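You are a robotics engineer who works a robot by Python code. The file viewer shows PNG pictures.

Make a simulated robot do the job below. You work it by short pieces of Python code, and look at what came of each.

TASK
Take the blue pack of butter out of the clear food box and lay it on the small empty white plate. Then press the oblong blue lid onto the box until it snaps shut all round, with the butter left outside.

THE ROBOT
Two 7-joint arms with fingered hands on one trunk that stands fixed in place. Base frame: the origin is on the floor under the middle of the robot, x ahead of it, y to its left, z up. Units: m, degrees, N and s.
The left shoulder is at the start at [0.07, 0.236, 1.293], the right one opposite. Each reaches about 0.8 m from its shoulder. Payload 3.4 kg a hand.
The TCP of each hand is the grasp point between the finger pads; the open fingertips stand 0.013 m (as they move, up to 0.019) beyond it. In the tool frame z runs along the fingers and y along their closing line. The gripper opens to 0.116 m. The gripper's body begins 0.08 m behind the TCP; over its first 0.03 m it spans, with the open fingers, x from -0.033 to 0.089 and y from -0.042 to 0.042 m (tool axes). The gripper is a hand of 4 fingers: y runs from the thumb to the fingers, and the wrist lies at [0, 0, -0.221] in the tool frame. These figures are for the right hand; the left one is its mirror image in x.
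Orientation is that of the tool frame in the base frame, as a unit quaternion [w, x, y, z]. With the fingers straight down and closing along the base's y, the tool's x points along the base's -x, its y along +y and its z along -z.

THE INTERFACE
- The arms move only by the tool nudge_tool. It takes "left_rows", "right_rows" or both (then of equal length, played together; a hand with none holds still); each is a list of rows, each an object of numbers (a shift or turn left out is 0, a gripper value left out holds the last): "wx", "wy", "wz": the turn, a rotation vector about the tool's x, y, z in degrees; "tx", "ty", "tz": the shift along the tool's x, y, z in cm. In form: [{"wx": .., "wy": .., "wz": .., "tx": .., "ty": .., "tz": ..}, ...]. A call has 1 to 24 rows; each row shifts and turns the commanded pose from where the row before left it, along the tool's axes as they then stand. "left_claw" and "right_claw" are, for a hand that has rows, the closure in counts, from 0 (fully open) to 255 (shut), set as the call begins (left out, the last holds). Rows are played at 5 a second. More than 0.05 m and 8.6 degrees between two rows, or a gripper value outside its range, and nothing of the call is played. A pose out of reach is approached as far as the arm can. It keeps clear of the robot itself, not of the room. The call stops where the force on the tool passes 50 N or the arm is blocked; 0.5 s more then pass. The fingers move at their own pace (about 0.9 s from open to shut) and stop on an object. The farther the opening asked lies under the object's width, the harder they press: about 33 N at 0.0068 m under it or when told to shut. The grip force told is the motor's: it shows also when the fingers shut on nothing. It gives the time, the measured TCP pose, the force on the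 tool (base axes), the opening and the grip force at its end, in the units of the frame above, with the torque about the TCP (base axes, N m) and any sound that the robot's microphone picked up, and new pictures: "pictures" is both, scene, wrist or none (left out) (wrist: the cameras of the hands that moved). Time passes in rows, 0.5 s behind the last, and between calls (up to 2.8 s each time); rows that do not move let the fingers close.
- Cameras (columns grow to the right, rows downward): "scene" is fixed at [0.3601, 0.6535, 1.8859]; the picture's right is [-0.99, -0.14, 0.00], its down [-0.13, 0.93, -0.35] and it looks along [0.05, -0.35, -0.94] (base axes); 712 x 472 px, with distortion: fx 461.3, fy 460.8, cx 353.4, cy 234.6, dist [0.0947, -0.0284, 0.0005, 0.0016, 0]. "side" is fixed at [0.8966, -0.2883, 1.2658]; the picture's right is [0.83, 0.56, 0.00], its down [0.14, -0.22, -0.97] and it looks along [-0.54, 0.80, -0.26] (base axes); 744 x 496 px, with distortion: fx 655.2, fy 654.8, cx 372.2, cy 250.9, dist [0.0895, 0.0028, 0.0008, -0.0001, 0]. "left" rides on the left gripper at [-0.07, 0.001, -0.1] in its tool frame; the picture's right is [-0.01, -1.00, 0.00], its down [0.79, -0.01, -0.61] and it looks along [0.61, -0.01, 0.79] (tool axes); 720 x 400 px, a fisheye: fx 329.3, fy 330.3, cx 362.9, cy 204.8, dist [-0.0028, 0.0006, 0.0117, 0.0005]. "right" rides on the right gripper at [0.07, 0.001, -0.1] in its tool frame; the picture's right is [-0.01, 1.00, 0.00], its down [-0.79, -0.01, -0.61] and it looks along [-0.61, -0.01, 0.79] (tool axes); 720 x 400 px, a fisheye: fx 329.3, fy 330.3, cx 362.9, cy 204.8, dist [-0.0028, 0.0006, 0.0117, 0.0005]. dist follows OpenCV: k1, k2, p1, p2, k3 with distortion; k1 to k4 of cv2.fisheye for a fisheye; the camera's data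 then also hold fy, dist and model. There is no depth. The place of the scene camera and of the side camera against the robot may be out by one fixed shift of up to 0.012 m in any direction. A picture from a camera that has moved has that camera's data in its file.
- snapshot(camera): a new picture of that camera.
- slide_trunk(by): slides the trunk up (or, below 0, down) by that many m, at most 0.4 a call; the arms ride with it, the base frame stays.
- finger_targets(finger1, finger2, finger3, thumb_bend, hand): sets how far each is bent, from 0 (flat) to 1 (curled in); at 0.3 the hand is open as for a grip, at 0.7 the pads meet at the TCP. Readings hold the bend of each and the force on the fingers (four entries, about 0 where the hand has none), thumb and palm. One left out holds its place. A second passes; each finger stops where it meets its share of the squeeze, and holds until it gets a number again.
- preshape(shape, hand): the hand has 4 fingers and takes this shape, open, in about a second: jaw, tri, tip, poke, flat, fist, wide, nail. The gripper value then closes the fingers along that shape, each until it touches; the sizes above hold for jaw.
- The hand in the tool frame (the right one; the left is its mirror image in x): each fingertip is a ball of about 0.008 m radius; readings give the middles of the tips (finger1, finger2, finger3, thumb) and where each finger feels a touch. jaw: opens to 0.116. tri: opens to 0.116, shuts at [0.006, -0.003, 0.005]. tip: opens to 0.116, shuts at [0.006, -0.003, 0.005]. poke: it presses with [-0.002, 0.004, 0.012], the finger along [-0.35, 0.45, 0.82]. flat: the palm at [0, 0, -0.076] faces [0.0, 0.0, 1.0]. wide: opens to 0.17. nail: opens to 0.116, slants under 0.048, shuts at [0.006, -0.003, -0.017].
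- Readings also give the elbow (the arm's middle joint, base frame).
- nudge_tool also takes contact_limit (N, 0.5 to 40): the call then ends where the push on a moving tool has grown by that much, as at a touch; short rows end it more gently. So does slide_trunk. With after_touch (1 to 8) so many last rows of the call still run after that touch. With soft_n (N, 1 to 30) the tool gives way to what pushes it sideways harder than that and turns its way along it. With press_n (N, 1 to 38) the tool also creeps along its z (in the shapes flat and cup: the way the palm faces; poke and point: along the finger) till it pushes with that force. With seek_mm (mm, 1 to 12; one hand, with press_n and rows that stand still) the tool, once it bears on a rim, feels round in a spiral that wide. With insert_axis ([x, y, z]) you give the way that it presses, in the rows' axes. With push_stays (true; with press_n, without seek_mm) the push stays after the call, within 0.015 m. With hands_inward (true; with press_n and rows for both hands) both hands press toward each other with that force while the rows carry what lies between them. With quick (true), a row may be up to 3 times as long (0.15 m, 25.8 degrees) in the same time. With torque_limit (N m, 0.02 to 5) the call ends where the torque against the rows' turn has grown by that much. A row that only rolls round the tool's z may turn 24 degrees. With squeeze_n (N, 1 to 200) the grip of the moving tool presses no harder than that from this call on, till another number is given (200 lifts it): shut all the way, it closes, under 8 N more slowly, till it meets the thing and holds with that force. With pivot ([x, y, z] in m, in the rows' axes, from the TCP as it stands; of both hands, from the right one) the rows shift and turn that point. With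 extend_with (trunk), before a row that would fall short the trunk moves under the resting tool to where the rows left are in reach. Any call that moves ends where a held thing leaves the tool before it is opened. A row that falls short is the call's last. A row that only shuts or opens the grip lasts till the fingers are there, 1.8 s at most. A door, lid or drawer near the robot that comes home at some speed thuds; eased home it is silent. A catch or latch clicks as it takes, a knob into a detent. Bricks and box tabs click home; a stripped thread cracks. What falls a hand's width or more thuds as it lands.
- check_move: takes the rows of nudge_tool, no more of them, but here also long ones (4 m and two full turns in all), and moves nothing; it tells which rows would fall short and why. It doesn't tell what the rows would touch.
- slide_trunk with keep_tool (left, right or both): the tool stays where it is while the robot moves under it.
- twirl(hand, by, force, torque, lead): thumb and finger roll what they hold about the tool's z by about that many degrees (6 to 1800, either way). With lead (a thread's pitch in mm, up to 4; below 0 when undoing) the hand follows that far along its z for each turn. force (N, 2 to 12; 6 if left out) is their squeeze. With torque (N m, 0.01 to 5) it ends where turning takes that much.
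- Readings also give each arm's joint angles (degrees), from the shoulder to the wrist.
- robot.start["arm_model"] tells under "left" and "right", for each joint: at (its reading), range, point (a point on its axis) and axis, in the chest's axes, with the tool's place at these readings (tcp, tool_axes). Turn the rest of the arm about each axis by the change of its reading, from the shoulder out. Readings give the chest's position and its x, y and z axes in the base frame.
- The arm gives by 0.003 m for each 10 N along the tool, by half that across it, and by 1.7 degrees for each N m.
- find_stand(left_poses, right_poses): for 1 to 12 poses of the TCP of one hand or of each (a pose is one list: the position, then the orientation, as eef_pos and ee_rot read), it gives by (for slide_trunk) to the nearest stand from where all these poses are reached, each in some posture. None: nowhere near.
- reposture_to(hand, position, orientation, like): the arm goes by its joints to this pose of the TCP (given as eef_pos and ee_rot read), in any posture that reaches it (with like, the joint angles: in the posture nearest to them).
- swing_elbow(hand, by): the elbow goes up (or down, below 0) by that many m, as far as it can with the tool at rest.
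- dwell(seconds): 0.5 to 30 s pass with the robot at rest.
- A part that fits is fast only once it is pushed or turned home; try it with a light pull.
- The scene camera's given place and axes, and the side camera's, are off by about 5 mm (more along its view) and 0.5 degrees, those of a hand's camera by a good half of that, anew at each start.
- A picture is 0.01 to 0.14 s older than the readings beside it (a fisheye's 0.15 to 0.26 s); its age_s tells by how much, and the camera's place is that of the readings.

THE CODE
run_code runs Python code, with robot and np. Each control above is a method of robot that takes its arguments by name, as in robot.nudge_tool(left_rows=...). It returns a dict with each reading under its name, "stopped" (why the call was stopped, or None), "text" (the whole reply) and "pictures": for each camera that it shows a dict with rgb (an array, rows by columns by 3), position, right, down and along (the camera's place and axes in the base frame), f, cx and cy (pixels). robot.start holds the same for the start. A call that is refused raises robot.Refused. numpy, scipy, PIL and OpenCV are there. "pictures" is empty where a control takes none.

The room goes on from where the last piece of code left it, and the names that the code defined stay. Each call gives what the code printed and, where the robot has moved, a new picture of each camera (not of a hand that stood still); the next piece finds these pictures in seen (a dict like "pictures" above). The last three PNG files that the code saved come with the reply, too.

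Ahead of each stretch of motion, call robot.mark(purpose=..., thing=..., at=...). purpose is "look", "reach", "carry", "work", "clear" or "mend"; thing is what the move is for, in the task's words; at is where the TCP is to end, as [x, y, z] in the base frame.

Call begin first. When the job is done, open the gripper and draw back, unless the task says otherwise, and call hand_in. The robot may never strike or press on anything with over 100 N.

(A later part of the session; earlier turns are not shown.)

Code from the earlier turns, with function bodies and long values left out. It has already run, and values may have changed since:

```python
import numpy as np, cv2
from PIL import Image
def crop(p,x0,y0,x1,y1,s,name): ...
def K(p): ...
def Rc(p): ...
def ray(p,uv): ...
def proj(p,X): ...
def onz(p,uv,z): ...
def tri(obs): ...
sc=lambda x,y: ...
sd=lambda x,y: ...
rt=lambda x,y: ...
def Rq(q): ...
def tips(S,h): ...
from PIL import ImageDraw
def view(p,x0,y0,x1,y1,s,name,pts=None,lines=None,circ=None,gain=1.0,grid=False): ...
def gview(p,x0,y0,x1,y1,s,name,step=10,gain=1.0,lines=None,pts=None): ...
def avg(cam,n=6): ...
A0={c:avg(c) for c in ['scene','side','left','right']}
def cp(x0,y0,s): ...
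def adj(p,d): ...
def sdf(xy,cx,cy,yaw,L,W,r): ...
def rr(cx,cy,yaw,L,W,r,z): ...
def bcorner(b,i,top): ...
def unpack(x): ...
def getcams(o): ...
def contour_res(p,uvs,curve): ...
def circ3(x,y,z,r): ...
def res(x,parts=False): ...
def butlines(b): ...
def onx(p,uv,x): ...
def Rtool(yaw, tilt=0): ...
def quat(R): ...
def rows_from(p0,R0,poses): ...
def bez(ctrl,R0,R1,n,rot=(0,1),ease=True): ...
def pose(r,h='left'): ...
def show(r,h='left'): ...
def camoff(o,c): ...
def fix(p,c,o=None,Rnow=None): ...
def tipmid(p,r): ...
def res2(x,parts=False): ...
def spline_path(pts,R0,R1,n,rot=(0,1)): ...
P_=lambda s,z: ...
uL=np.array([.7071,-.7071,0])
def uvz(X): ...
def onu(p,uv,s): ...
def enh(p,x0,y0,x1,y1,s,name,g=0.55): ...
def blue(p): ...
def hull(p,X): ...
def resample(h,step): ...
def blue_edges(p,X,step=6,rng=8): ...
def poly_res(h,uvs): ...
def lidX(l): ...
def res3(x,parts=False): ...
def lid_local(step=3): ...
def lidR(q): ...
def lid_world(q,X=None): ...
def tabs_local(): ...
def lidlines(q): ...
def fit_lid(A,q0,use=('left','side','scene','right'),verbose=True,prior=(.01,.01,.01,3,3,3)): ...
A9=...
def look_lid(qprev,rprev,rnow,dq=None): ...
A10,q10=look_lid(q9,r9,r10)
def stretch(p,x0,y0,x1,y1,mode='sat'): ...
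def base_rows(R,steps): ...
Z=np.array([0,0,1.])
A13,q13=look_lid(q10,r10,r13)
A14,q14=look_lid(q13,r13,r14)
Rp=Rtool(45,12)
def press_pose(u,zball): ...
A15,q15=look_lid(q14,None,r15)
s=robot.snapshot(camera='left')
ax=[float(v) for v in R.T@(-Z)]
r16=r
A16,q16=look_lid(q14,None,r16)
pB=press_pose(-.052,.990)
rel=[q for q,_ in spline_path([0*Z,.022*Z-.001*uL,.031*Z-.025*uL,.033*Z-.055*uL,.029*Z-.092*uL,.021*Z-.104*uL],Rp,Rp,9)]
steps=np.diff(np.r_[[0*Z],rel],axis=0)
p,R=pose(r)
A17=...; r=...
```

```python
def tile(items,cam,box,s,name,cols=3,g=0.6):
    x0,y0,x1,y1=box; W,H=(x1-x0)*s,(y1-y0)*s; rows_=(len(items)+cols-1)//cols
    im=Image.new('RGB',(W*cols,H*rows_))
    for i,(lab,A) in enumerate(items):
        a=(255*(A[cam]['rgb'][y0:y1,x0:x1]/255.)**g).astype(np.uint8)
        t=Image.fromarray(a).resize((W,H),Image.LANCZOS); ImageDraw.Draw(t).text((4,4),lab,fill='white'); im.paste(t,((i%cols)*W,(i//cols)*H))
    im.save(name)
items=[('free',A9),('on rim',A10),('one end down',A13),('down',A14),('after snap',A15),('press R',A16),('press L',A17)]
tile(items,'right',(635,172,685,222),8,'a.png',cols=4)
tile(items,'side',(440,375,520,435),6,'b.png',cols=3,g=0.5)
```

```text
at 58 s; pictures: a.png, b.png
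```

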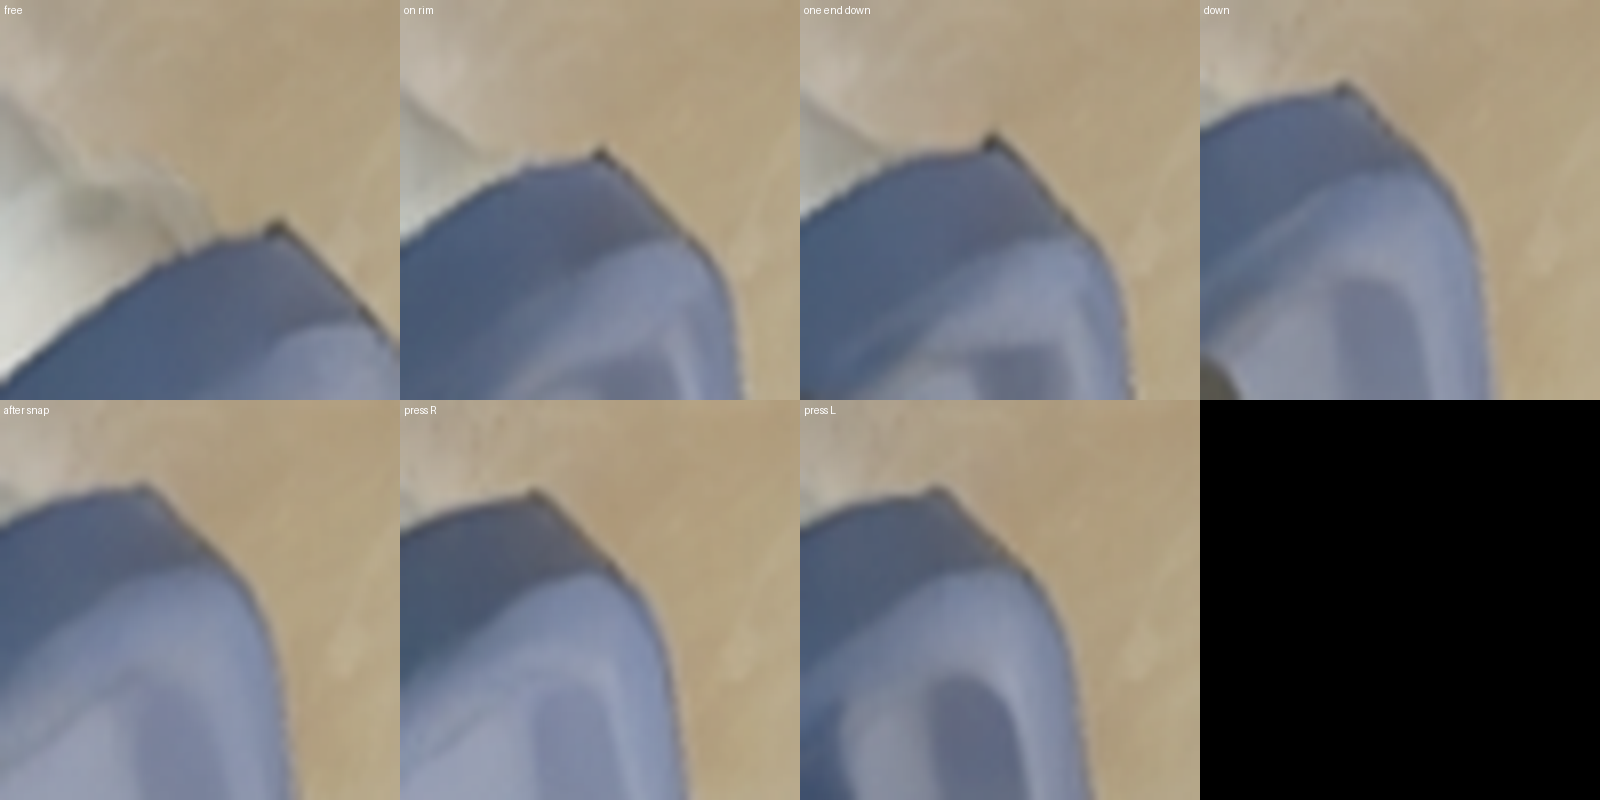

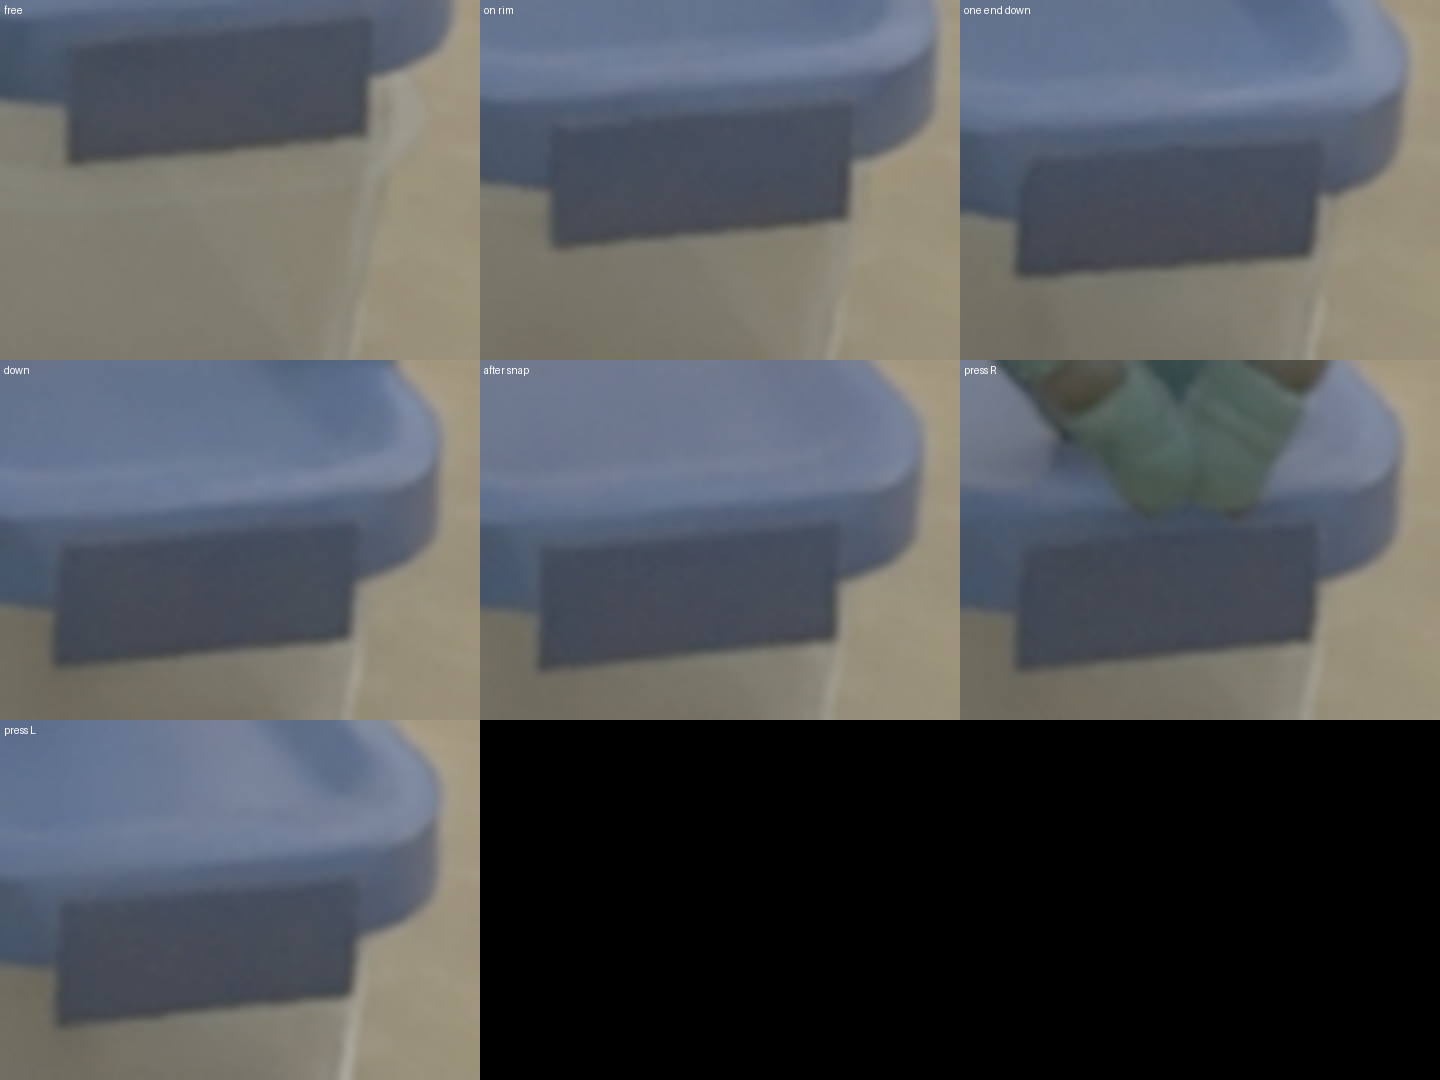

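```python
p,R=pose(r)
endp=np.array([.50,.315,1.085]); Re=Rtool(45,26)
robot.mark(purpose='clear',thing='oblong blue lid',at=[float(v) for v in endp])
r=robot.nudge_tool(left_rows=base_rows(Rp,[.008*Z,.014*Z,.016*Z]))
p,R=pose(r); print(p,r['left_ft_force'],r.get('heard'),r['stopped'])
path=bez([p,p+.04*Z,endp],R,Re,7)
rows=rows_from(p,R,path)
chk=robot.check_move(left_rows=rows)['text']; print(chk)
if chk.startswith('every'):
    r=robot.nudge_tool(left_rows=rows,left_claw=0)
    show(r)
    r18=r; A18,q18=look_lid(q16,None,r18)
```

```text
[0.5713 0.3203 1.0112] [-0.2, -0.1, -0.8] None None
every row is in reach
left fingertips at the last pose, as now bent (base frame): [[0.517, 0.305, 1.088], [0.492, 0.329, 1.073], [0.485, 0.322, 1.073], [0.51, 0.298, 1.089]]
stopped None t 61.1
pos [0.4996 0.315  1.0845] yaw 45.2 z [ 0.3085 -0.3104 -0.8991]
ft_force [-0.4, -0.3, 0.2]
ft_torque [0.0, 0.0, -0.02]
finger_gap 0.1152
grasp_force 0.1
bend [0.3, 0.3, 0.3, 0.31]
finger forces [0.0, 0.1, 0.0, 0.0, 0.0, 0.0]
fingertips [[-0.0191, 0.0658, 0.0041], [0.0193, 0.066, 0.0057], [0.0188, -0.0667, 0.0052], [-0.0192, -0.0659, 0.0046]]
joint angles [84.1, 70.7, -55.2, 100.0, -80.0, 94.1, -103.4]
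elbow [0.1844, 0.4871, 1.1379]
{"left joints allow a turn about the tool's z of": [60.0, -270.0], 'trunk travel left (down, up)': [-0.638, 0.302], 'chest position': [0.0038, 0.002, 1.1313]}
lid [0.5944 0.2956 0.9752 0.5015 0.0308 0.4658] +- [0.0001 0.0001 0.0003 0.2636 0.1731 0.1097]
  left 111 0.04 0.3
  side 41 -0.05 0.37
  scene 41 0.08 0.24
  right 38 0.19 0.46
at 61 s; pictures: scene, left, side, a.png, b.png, c.png
```

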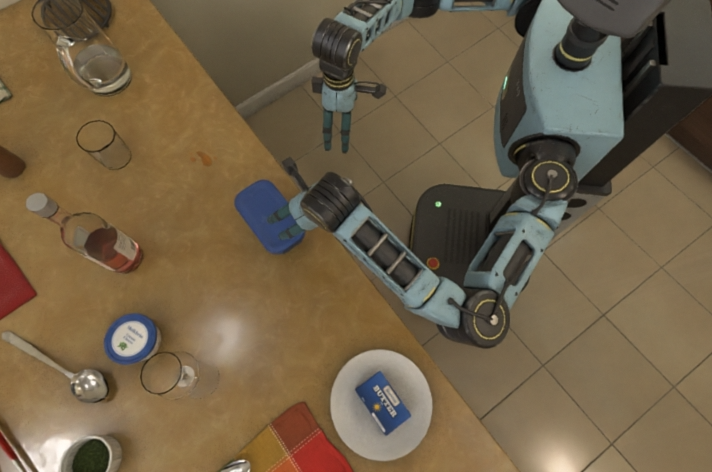

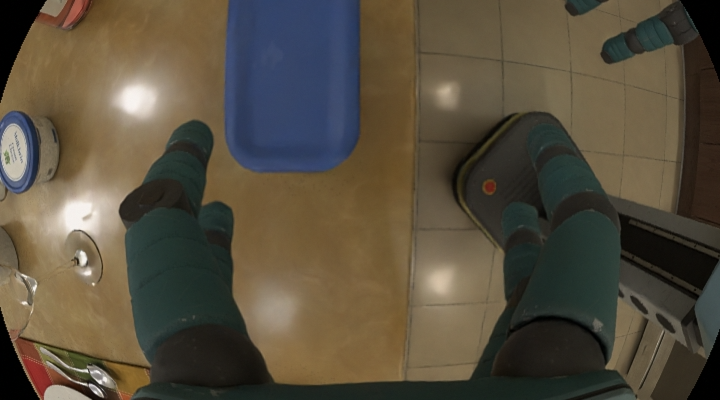

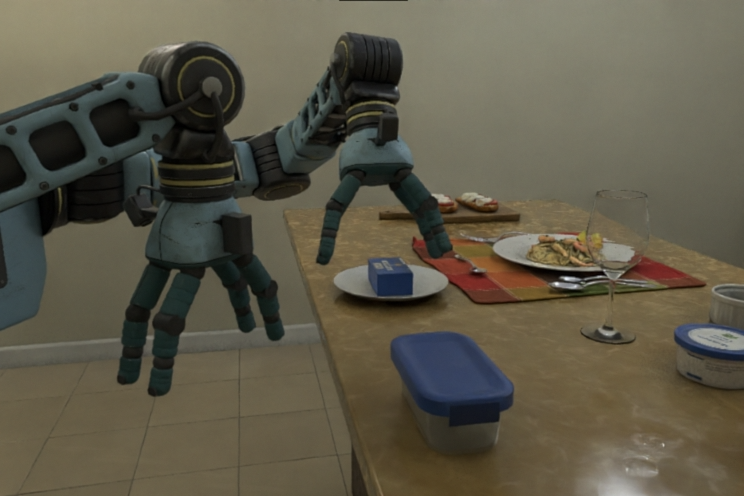

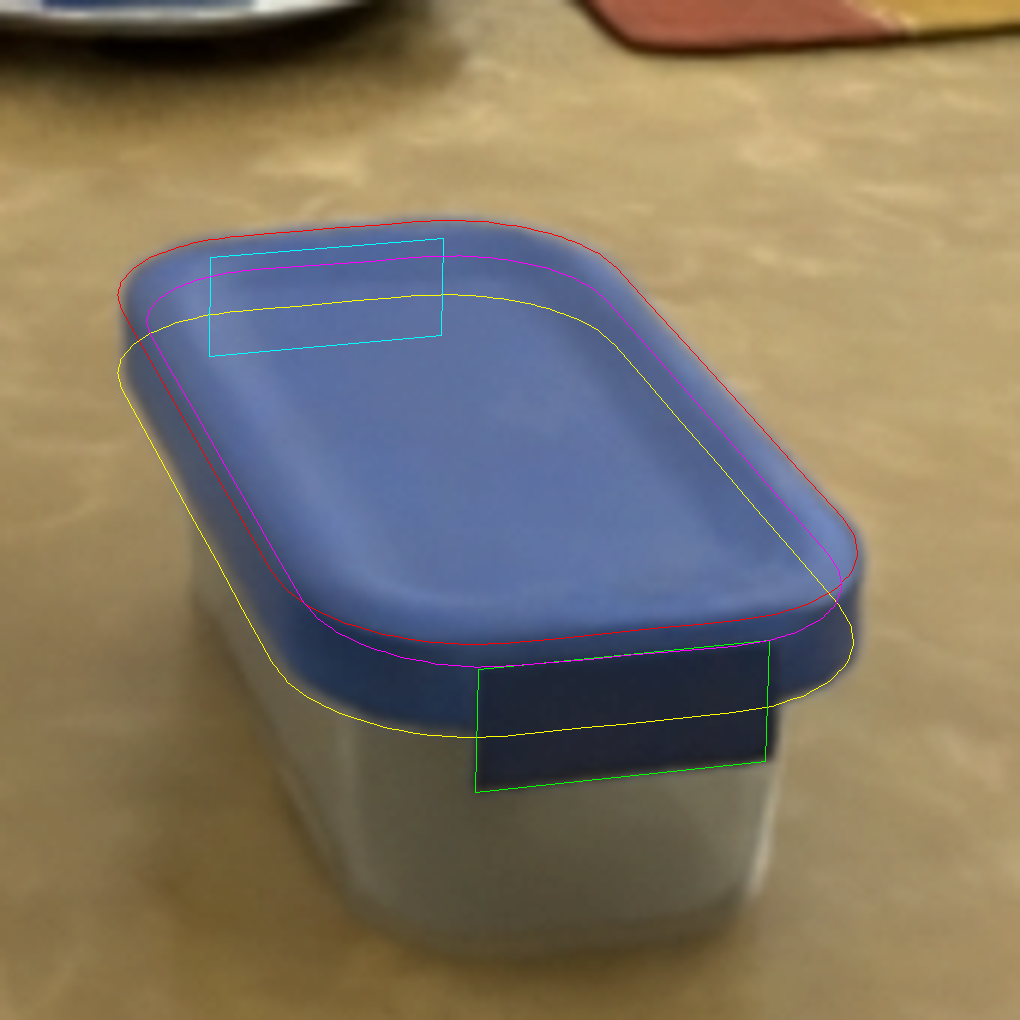

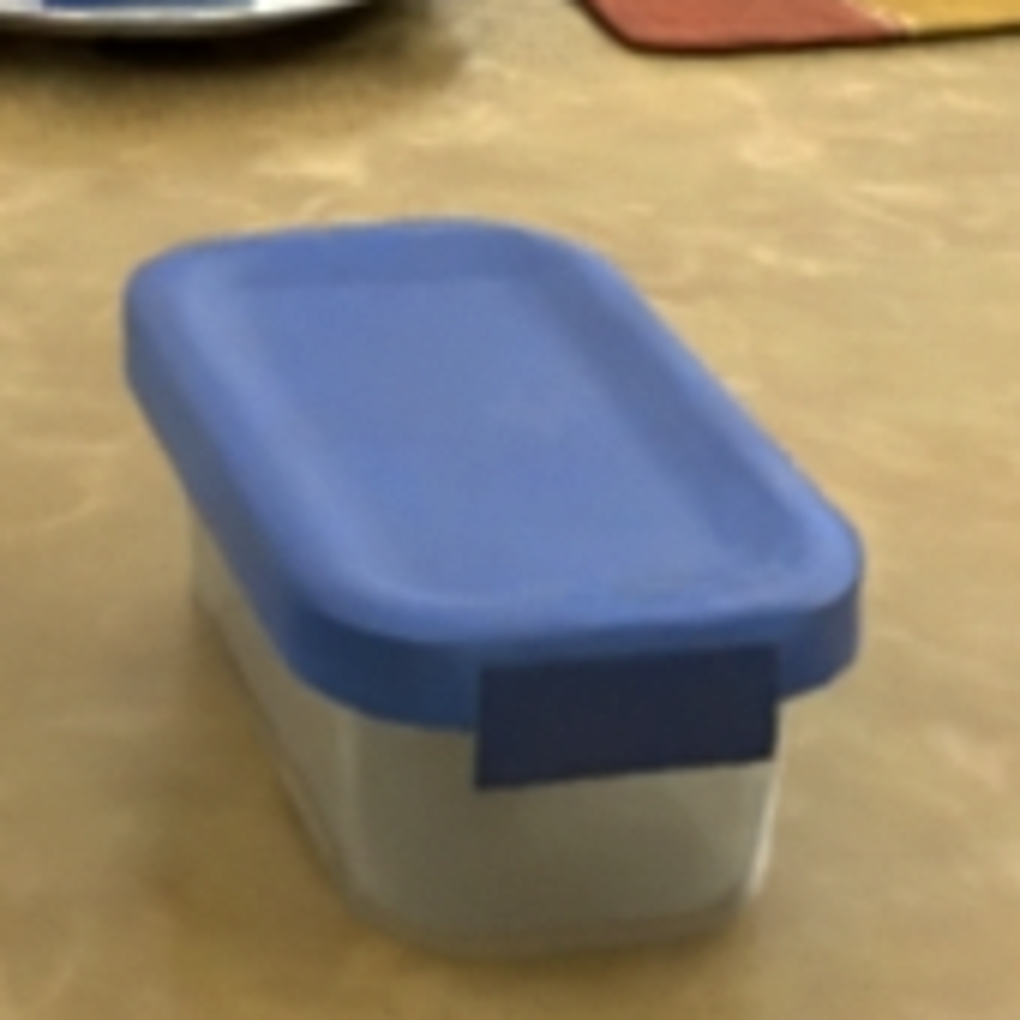

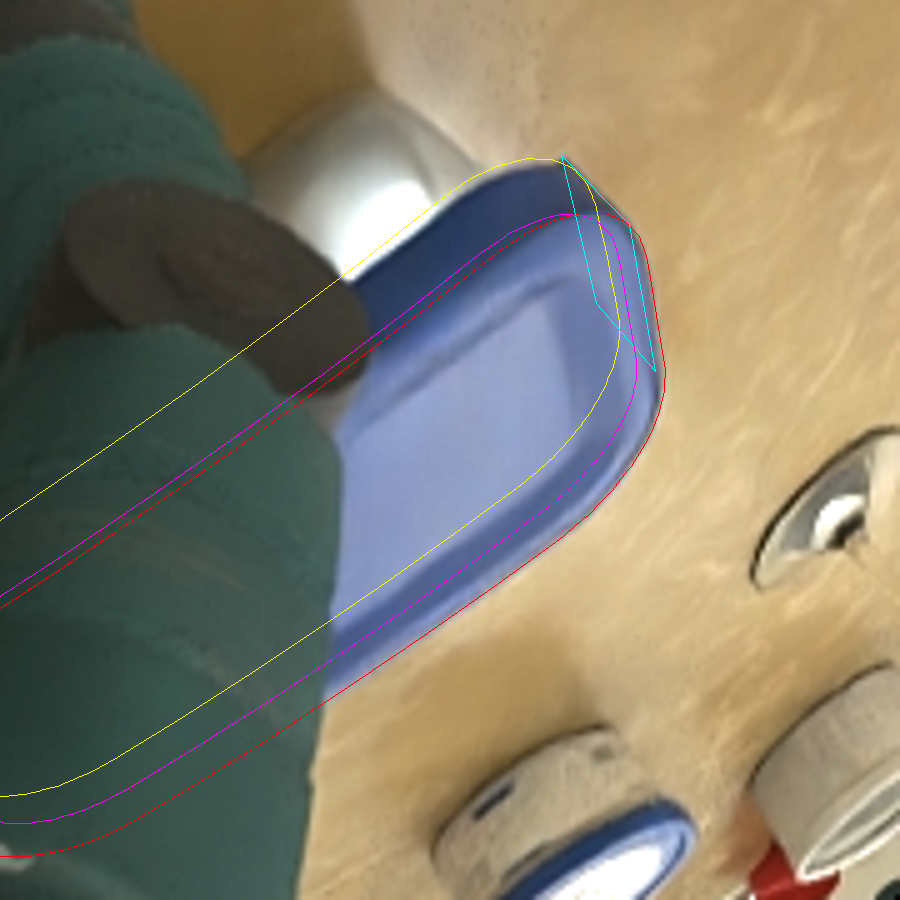

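```python
d=np.abs(A18['scene']['rgb'].astype(float)-A0['scene']['rgb']).mean(2)
d2=np.abs(A18['side']['rgb'].astype(float)-A0['side']['rgb']).mean(2)
im=Image.new('L',(1456,496)); im.paste(Image.fromarray(np.clip(d*5,0,255).astype(np.uint8)),(0,0)); im.paste(Image.fromarray(np.clip(d2*5,0,255).astype(np.uint8)),(712,0)); im.save('a.png')
```

```text
at 61 s; pictures: a.png
```

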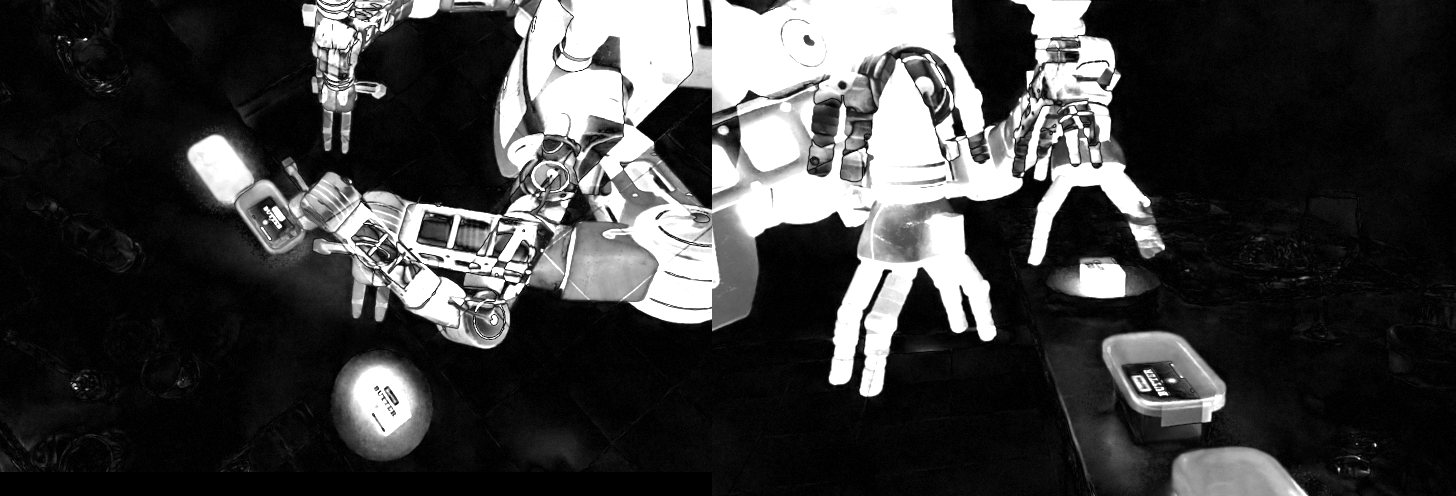

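Request:
hand_in()

```text
Handed in.
```

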